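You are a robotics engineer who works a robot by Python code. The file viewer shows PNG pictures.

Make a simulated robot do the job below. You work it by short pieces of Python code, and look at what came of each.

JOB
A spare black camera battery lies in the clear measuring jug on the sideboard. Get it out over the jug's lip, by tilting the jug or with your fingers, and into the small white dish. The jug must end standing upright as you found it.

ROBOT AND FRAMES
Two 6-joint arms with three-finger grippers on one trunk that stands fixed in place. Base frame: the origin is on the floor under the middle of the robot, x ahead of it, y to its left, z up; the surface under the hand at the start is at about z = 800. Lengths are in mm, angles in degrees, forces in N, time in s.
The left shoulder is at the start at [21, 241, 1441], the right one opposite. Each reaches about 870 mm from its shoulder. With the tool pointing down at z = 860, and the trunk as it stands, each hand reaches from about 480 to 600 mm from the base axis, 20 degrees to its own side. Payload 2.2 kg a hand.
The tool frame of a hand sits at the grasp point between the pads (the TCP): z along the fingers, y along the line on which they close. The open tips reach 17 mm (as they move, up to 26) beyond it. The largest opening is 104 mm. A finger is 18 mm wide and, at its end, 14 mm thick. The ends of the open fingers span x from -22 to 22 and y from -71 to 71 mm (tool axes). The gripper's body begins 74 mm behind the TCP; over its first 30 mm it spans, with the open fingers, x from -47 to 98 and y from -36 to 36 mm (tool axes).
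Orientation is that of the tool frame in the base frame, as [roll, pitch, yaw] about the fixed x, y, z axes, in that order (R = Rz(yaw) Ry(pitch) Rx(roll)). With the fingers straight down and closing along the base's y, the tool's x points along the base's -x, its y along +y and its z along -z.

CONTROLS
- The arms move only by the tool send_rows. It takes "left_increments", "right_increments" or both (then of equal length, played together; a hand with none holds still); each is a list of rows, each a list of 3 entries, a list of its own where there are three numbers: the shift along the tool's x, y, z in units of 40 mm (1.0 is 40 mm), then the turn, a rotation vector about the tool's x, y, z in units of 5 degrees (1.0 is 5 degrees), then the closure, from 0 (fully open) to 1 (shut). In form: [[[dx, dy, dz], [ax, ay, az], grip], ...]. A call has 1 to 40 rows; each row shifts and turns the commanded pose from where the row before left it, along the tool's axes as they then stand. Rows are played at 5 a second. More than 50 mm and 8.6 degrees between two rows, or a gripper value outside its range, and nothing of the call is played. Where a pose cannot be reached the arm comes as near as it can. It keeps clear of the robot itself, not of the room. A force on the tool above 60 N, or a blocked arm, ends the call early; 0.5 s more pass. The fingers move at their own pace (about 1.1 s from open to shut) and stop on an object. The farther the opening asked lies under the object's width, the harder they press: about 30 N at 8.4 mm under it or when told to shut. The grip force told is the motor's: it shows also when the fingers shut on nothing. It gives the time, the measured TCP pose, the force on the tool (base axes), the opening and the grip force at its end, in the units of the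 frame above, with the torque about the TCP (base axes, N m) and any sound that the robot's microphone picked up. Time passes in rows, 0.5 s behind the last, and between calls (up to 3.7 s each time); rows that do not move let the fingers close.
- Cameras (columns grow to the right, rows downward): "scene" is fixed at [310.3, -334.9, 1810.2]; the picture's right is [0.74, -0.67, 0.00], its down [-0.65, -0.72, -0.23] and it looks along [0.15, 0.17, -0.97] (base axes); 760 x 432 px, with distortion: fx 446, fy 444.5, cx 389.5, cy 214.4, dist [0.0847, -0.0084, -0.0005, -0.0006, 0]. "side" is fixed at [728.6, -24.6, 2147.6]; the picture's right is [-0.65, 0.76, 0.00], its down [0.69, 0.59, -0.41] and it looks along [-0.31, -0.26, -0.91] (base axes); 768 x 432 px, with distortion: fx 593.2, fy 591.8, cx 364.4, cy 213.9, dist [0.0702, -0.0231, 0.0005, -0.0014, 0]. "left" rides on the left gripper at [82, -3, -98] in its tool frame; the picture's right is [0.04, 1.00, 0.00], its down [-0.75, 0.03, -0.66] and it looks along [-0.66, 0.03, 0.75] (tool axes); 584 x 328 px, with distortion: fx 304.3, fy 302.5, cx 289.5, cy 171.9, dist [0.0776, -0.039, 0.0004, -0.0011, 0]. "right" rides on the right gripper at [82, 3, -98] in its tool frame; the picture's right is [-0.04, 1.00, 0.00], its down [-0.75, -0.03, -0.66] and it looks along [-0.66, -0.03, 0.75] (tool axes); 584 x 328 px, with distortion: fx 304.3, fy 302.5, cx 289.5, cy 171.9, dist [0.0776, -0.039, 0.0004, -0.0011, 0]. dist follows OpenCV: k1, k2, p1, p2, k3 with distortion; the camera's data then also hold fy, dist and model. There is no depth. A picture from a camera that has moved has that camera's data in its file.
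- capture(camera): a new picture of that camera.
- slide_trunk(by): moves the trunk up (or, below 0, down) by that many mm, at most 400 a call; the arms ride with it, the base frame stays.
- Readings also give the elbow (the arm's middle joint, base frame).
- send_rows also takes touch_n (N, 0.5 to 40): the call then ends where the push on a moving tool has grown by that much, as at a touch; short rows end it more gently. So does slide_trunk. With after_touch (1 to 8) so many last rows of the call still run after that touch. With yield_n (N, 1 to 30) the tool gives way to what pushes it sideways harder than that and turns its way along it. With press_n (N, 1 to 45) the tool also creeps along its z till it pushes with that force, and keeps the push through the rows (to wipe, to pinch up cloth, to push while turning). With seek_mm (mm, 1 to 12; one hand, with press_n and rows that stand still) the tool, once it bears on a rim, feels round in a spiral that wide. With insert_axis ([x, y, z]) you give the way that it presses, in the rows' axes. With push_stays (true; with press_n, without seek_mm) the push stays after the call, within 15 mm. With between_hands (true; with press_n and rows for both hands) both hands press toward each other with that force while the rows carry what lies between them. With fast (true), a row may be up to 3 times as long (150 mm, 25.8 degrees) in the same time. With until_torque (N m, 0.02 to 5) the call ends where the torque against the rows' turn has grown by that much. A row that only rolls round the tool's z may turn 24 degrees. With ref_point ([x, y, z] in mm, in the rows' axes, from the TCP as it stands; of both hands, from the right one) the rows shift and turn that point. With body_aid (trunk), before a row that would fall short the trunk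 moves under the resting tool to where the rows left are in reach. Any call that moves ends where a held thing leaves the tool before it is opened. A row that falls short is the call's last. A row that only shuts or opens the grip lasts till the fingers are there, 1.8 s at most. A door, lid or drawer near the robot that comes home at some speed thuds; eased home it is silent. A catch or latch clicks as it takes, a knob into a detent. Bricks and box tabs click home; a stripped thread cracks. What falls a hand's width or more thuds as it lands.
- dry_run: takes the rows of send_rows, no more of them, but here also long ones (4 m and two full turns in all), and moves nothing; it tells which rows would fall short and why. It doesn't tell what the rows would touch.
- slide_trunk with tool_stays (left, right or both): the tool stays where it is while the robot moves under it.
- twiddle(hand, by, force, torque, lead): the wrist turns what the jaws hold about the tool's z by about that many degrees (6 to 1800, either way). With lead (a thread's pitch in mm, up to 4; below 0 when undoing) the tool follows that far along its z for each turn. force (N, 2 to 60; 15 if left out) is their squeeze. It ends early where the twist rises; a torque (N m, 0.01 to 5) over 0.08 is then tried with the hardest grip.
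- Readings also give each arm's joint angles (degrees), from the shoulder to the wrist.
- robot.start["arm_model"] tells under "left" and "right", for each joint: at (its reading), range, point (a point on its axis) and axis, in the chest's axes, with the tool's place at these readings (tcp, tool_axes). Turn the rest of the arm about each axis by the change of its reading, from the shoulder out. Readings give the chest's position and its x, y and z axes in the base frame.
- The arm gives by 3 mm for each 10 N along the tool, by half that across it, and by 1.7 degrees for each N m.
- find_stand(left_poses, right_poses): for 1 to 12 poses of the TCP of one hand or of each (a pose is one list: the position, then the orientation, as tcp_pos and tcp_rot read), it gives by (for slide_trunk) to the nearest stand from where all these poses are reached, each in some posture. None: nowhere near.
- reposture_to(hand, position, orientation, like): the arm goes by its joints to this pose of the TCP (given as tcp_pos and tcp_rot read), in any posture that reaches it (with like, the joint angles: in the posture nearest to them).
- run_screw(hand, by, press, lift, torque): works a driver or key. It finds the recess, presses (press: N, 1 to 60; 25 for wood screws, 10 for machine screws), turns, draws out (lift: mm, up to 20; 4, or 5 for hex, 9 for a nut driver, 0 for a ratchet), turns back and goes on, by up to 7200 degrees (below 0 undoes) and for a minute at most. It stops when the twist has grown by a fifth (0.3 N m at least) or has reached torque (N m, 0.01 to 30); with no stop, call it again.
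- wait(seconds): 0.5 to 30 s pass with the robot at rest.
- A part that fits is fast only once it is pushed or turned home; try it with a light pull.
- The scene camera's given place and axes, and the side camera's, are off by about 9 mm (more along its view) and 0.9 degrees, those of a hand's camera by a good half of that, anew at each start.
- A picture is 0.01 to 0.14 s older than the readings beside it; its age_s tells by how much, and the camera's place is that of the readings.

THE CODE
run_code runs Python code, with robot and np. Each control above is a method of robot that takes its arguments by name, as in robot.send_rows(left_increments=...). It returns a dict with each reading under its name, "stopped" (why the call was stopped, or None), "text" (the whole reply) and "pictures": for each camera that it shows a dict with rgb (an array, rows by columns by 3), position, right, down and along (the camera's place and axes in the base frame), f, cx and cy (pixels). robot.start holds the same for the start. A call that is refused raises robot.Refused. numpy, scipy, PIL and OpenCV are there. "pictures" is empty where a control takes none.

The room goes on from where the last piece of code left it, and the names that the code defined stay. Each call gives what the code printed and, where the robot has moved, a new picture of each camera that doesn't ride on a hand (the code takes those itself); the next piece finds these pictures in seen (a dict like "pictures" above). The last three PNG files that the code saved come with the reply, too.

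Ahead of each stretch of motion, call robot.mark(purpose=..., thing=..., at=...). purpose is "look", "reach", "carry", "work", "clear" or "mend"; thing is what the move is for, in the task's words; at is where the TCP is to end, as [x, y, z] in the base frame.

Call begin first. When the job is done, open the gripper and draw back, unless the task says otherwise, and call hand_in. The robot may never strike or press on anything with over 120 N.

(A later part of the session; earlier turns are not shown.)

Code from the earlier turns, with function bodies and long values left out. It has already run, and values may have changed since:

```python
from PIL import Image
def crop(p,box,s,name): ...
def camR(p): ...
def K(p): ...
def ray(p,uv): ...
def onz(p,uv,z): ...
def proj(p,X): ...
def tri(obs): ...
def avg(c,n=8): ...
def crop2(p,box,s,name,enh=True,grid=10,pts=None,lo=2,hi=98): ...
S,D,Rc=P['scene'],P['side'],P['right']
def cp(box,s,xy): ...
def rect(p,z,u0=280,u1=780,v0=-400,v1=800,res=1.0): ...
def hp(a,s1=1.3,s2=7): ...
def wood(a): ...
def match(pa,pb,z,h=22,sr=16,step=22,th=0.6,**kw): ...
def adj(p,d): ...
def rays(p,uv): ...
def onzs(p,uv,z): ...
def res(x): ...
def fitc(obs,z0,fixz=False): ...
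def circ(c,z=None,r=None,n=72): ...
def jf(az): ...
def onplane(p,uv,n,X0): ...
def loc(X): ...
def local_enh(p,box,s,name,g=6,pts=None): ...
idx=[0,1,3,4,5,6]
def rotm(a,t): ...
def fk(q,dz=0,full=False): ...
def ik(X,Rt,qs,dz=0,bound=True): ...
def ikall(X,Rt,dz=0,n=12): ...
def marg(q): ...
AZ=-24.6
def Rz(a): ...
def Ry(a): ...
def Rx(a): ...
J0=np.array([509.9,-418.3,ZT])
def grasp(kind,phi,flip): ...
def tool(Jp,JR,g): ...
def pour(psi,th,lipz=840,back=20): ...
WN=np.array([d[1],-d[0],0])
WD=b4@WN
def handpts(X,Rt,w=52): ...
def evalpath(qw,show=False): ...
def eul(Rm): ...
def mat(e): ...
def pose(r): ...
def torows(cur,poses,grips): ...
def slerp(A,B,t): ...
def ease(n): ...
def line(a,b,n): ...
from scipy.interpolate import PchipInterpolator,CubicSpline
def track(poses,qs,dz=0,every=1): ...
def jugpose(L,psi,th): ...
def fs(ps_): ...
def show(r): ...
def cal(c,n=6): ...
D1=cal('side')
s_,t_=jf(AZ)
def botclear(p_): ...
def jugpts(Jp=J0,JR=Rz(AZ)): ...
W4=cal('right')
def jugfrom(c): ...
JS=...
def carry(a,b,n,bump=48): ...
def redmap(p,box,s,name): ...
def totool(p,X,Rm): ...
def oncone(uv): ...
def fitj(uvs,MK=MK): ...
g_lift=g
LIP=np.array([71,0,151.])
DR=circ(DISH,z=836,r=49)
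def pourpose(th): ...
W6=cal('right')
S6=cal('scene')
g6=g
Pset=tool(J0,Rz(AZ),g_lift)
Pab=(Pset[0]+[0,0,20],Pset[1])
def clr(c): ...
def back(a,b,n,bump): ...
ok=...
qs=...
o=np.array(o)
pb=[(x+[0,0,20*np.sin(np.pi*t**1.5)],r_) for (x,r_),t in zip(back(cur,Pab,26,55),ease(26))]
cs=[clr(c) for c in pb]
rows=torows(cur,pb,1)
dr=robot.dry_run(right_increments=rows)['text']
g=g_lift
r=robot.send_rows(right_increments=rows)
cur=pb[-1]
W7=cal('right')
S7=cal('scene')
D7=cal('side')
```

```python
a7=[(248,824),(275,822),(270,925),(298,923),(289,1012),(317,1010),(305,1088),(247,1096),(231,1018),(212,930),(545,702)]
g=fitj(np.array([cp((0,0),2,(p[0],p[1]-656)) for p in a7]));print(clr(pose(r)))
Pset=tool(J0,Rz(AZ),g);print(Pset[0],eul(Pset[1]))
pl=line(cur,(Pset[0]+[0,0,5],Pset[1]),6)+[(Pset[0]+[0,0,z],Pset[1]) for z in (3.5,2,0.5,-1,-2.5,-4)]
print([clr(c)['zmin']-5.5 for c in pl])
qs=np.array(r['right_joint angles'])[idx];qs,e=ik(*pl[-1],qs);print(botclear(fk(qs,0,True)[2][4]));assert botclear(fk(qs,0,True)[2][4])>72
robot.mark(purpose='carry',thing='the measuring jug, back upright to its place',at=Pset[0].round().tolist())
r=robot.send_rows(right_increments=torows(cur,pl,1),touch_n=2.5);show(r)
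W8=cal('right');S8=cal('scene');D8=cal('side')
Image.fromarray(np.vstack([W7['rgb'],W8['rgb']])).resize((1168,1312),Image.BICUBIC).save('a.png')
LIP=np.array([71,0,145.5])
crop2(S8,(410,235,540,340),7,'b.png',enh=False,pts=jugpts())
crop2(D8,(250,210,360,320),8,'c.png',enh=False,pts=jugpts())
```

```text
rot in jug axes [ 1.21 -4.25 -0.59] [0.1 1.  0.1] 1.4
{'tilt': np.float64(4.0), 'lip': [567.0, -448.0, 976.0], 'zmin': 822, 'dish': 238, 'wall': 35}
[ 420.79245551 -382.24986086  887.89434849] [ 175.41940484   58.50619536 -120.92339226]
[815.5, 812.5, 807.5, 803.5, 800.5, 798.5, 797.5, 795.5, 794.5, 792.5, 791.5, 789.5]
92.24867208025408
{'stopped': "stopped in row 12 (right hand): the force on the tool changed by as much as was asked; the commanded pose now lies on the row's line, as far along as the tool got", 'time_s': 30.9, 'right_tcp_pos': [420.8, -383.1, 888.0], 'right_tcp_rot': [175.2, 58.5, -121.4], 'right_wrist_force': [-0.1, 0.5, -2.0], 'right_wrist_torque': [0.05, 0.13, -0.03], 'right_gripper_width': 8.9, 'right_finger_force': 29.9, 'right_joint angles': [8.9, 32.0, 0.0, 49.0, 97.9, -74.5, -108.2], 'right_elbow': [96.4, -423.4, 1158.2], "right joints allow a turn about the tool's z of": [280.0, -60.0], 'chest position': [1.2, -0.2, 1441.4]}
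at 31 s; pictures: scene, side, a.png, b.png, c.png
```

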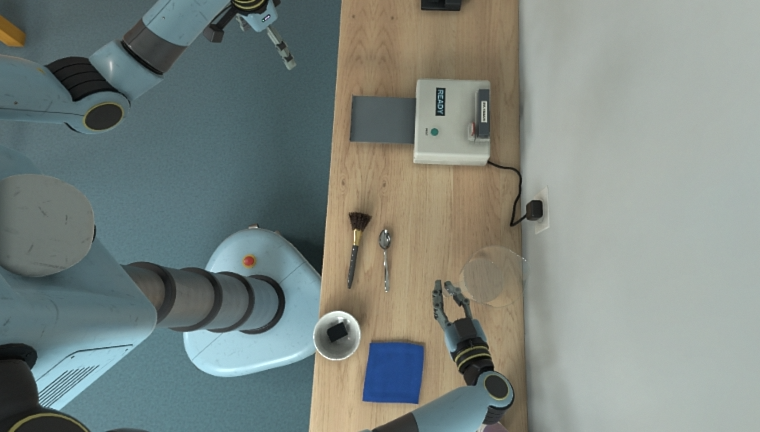

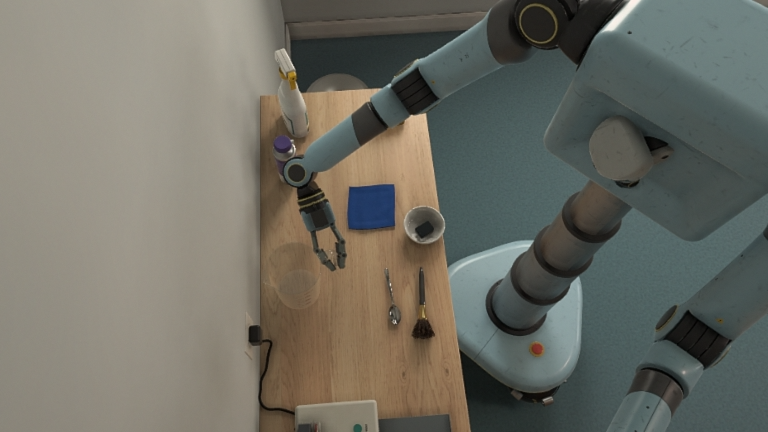

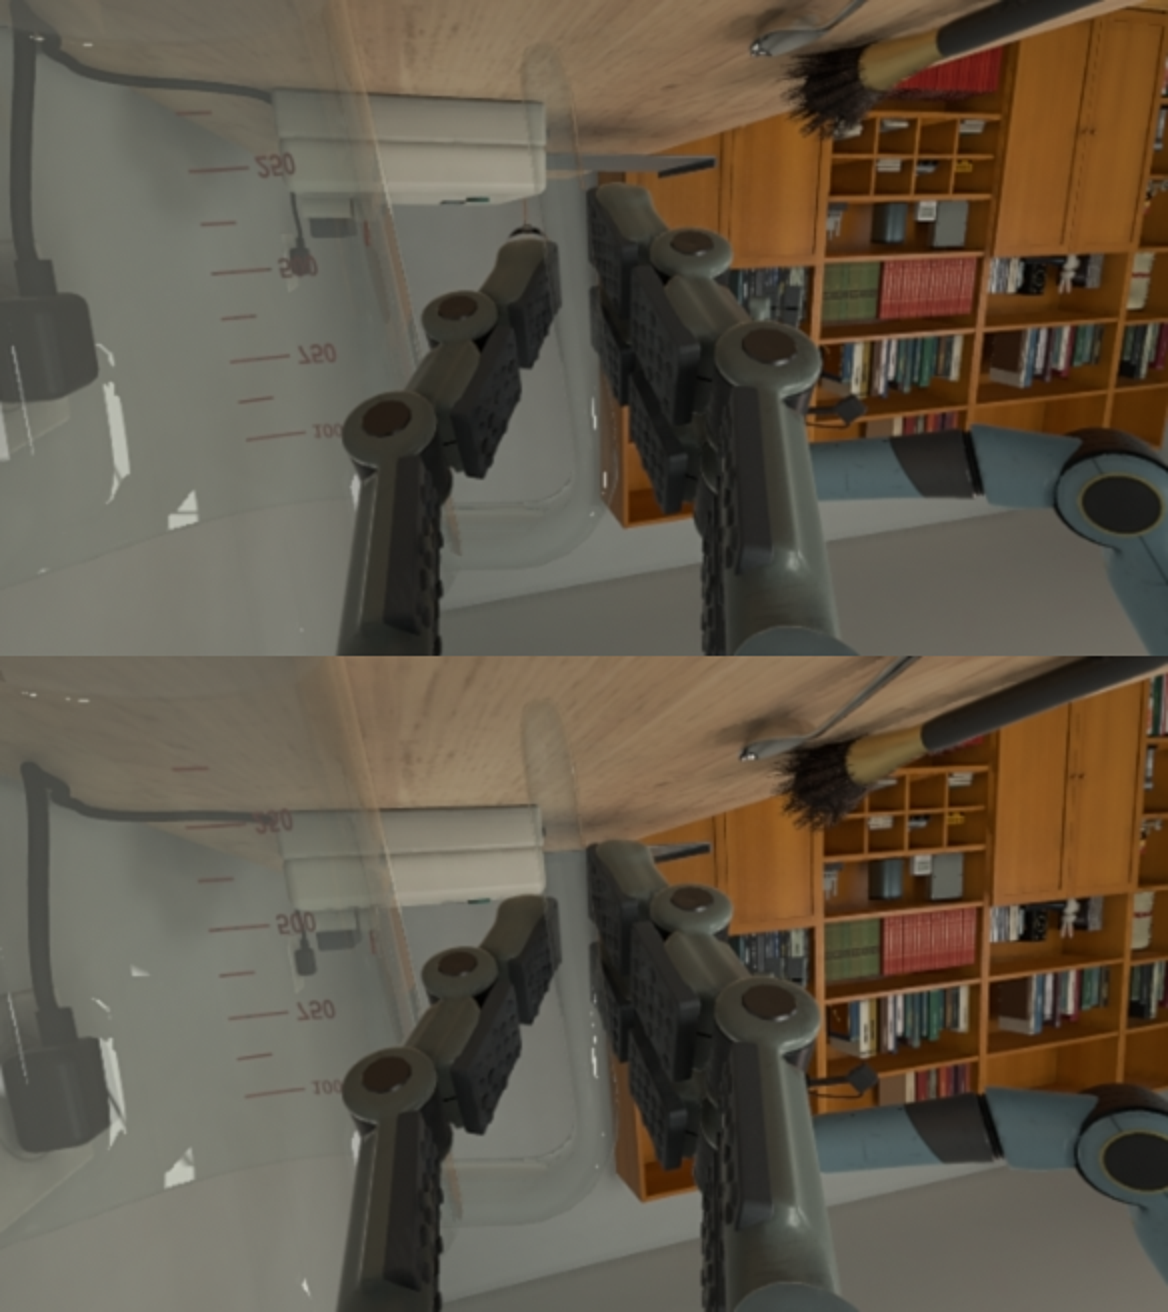

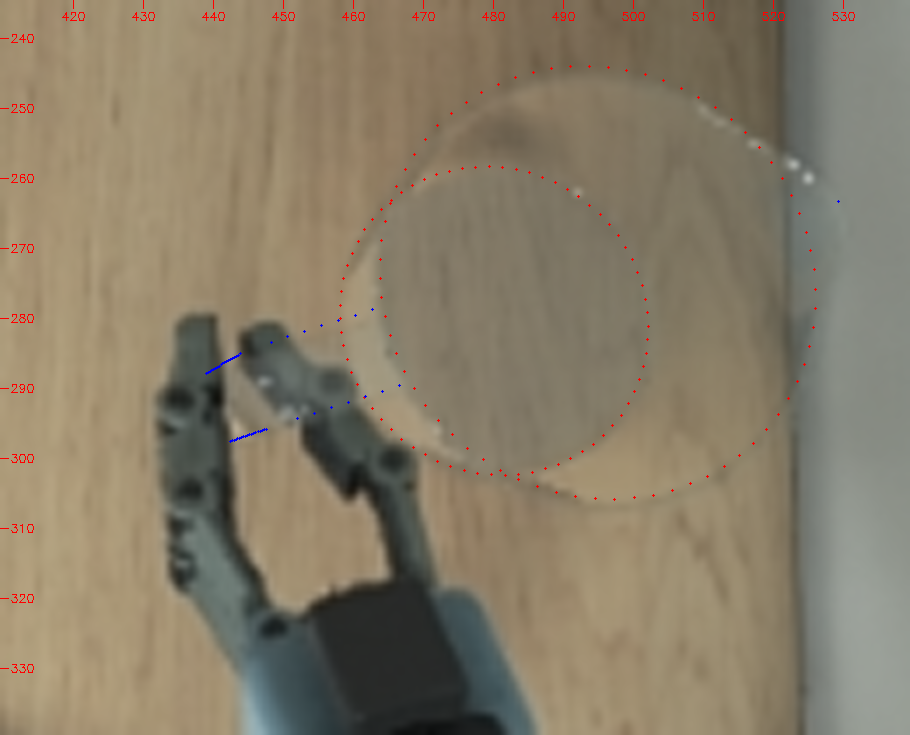

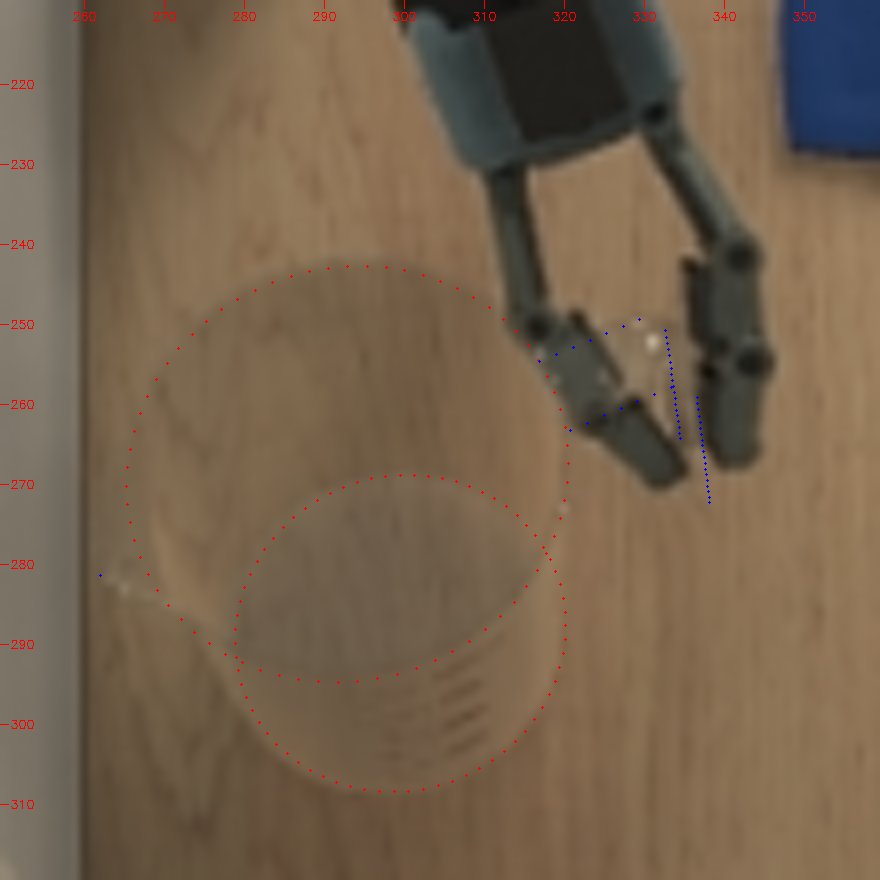

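```python
cur=pose(r)
Xe=np.array([362,-425,1030.]);Re=Rz(AZ)@grasp('sideL',45,0)[1]
A=cur[0];Bp=A-52*t_+[0,0,24]
sp=PchipInterpolator([0,.2,.4,1],[A,A-28*t_+[0,0,10],Bp,Xe])
ts=ease(14)
pr=[cur]*4+[(sp(t),slerp(cur[1],Re,min(1,t*1.4))) for t in ts]
gr=[.86,.78,.73,.73]+[.73 if t<.55 else max(0,.73*(1-(t-.55)/.42)) for t in ts]
qs=np.array(r['right_joint angles'])[idx];o=[]
for (x,r_),gg in zip(pr,gr):
    qs,e=ik(x,r_,qs);pt=fk(qs,0,True)[2];o.append(botclear(pt[4]));print(loc(x),round(gg,2),round(o[-1]),round(WD-(handpts(x,r_)@WN).max()))
assert min(o)>78
robot.mark(purpose='clear',thing='the measuring jug',at=Xe.tolist())
r=robot.send_rows(right_increments=torows(cur,pr,gr));show(r);cur=pr[-1]
S9=cal('scene');D9=cal('side')
Image.fromarray(np.hstack([S['rgb'][190:420,300:550],S9['rgb'][190:420,300:550]])).resize((1500,690),Image.BICUBIC).save('a.png')
Image.fromarray(np.hstack([D1['rgb'][40:360,240:470],D9['rgb'][40:360,240:470]])).resize((1380,960),Image.BICUBIC).save('b.png')
crop2(S9,(410,235,540,340),7,'c.png',enh=False,pts=jugpts())
```

```text
[-95.7, -5.1, 888.0] 0.86 93 105
[-95.7, -5.1, 888.0] 0.78 93 105
[-95.7, -5.1, 888.0] 0.73 93 105
[-95.7, -5.1, 888.0] 0.73 93 105
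[-95.7, -7.3, 888.6] 0.73 92 104
[-95.7, -13.2, 890.4] 0.73 90 101
[-95.7, -22.1, 893.5] 0.73 88 98
[-95.7, -32.9, 897.9] 0.73 88 93
[-94.5, -46.5, 903.5] 0.73 90 86
[-95.4, -56.9, 911.4] 0.73 98 82
[-100.7, -59.4, 923.3] 0.73 115 85
[-106.4, -61.8, 939.2] 0.63 135 89
[-112.2, -63.9, 958.0] 0.45 159 92
[-117.9, -65.5, 978.1] 0.29 178 97
[-123.2, -66.6, 997.7] 0.15 197 102
[-127.6, -67.3, 1014.3] 0.04 213 106
[-130.6, -67.6, 1025.8] 0 225 108
[-131.7, -67.7, 1030.0] 0 229 109
{'stopped': None, 'time_s': 35.2, 'right_tcp_pos': [362.0, -424.1, 1029.6], 'right_tcp_rot': [-179.8, 45.1, -114.3], 'right_wrist_force': [0.1, -0.4, -0.7], 'right_wrist_torque': [0.0, -0.02, 0.02], 'right_gripper_width': 103.7, 'right_finger_force': 0.1, 'right_joint angles': [-18.8, 63.8, 0.0, 93.3, 110.5, -58.2, -83.4], 'right_elbow': [-0.8, -551.6, 1290.6], "right joints allow a turn about the tool's z of": [250.0, -90.0], 'chest position': [1.0, -0.2, 1441.4]}
at 35 s; pictures: scene, side, a.png, b.png, c.png
```

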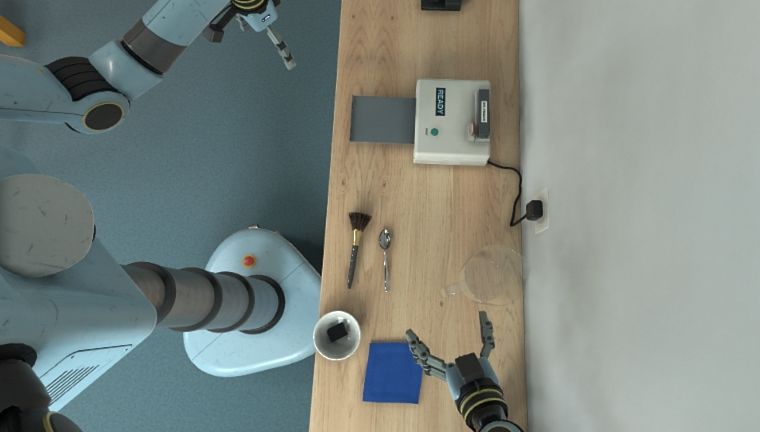

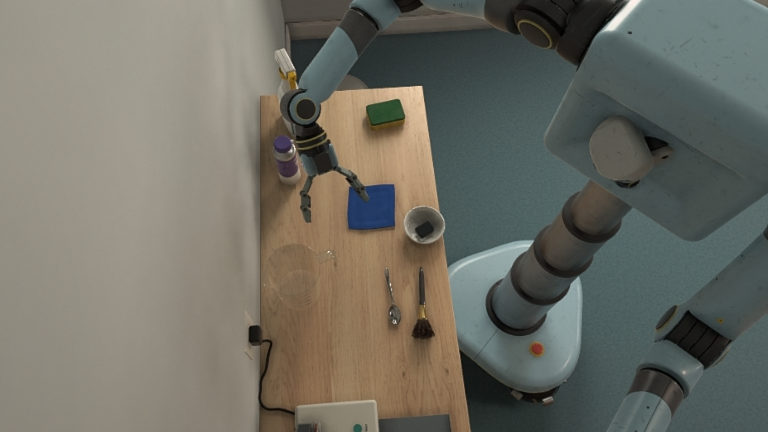

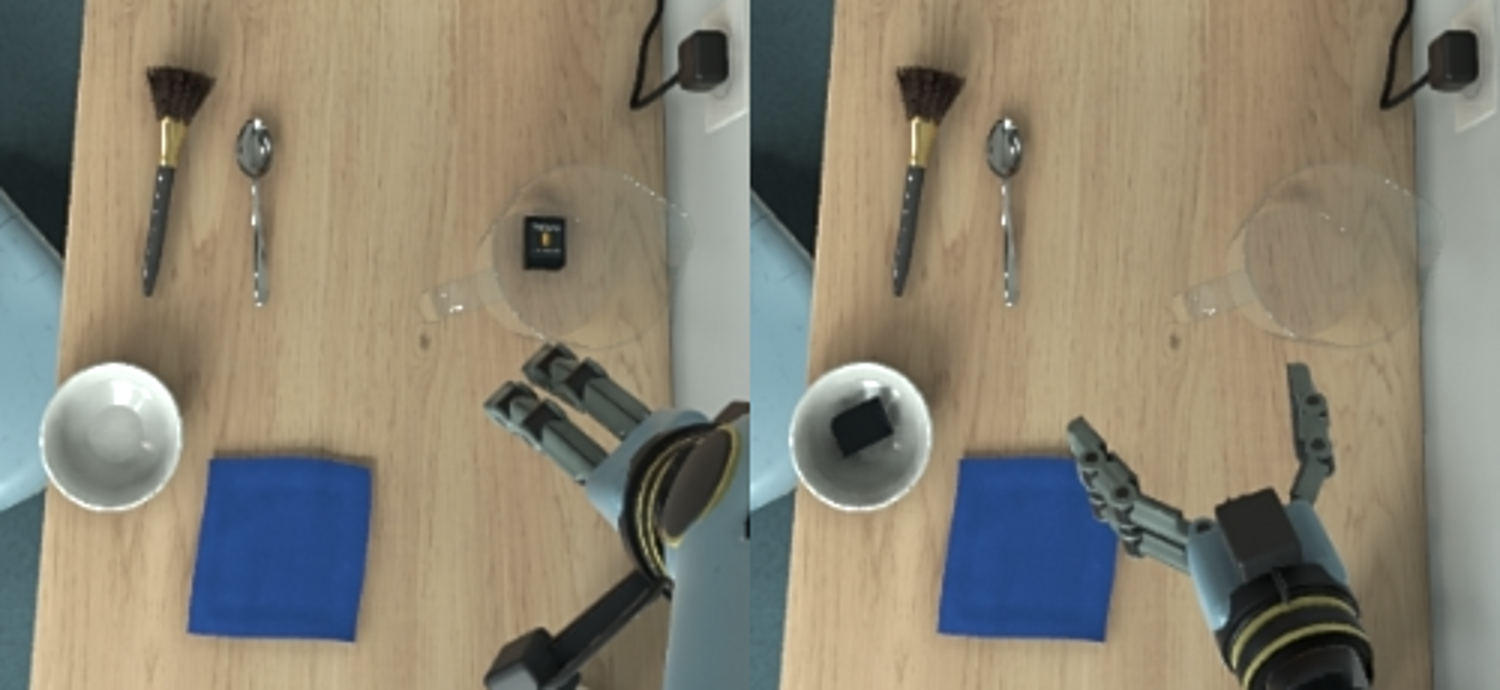

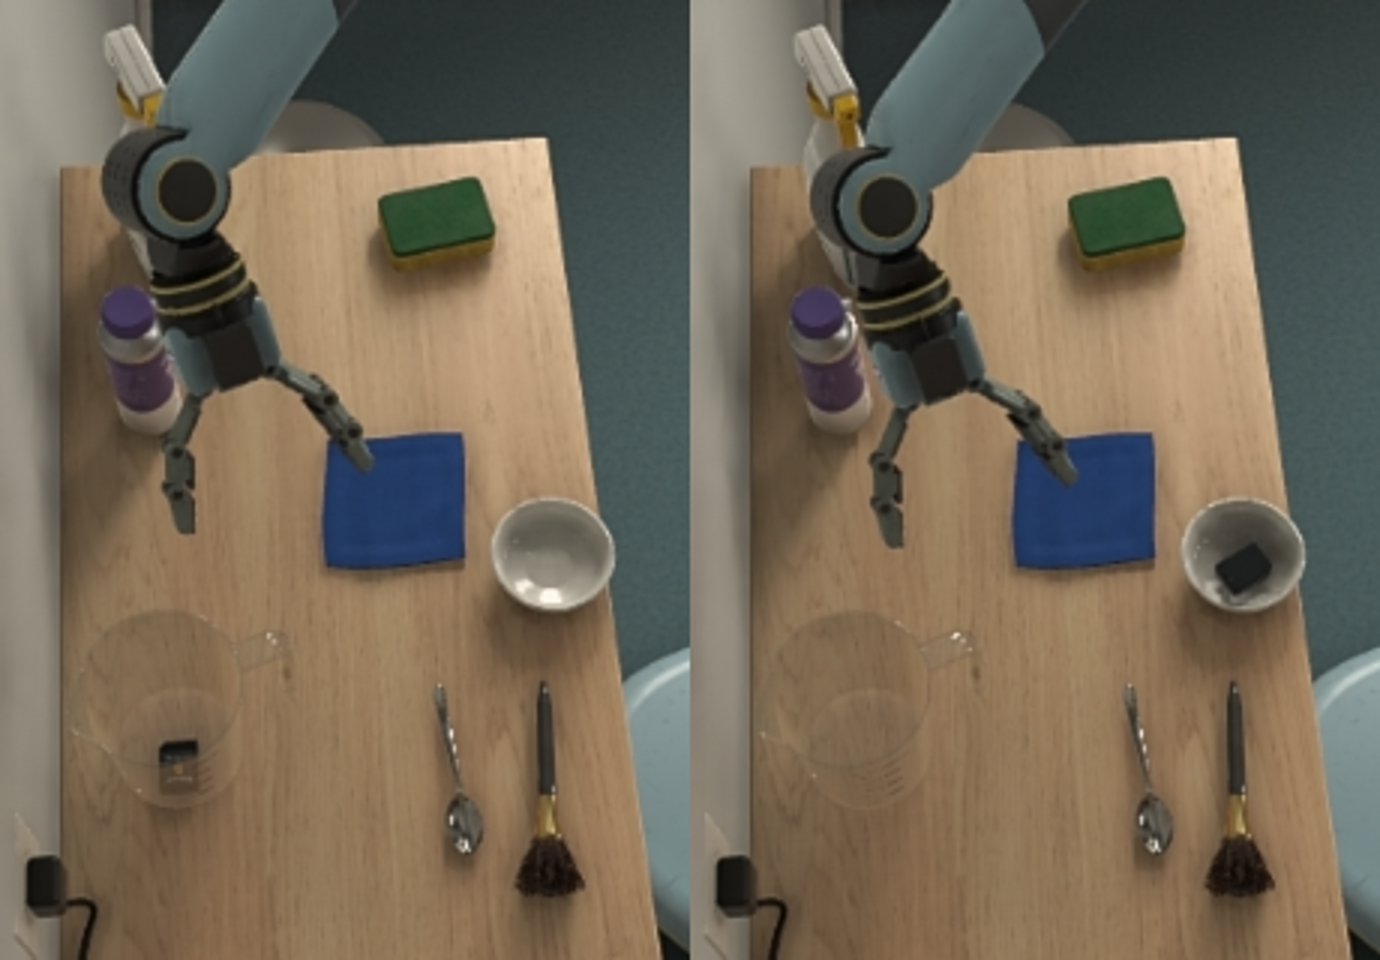

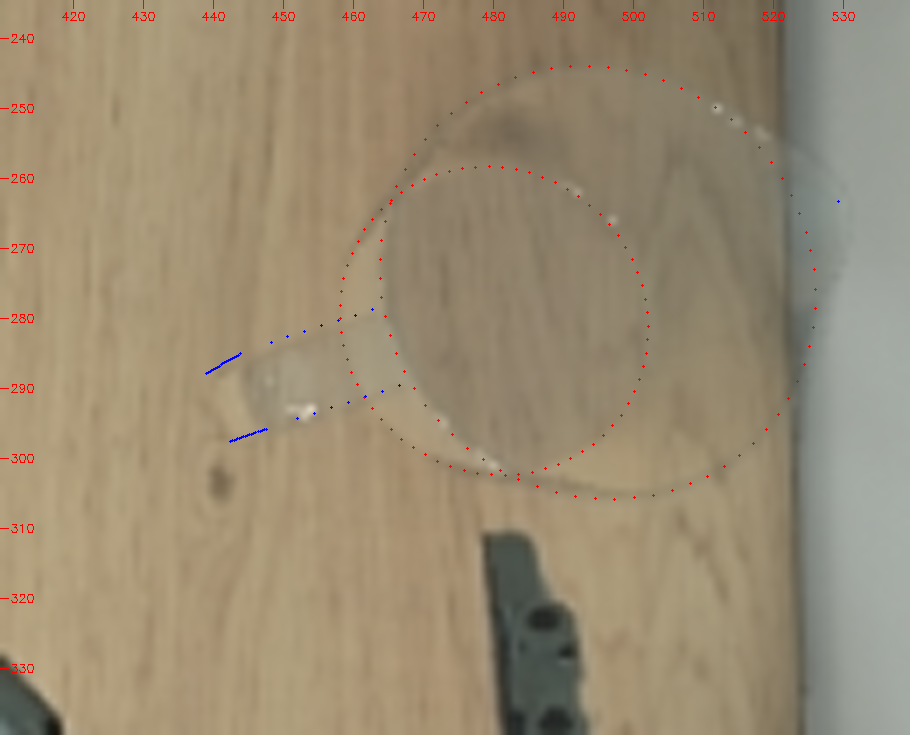

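Request:
hand_in()

```text
Handed in.
```

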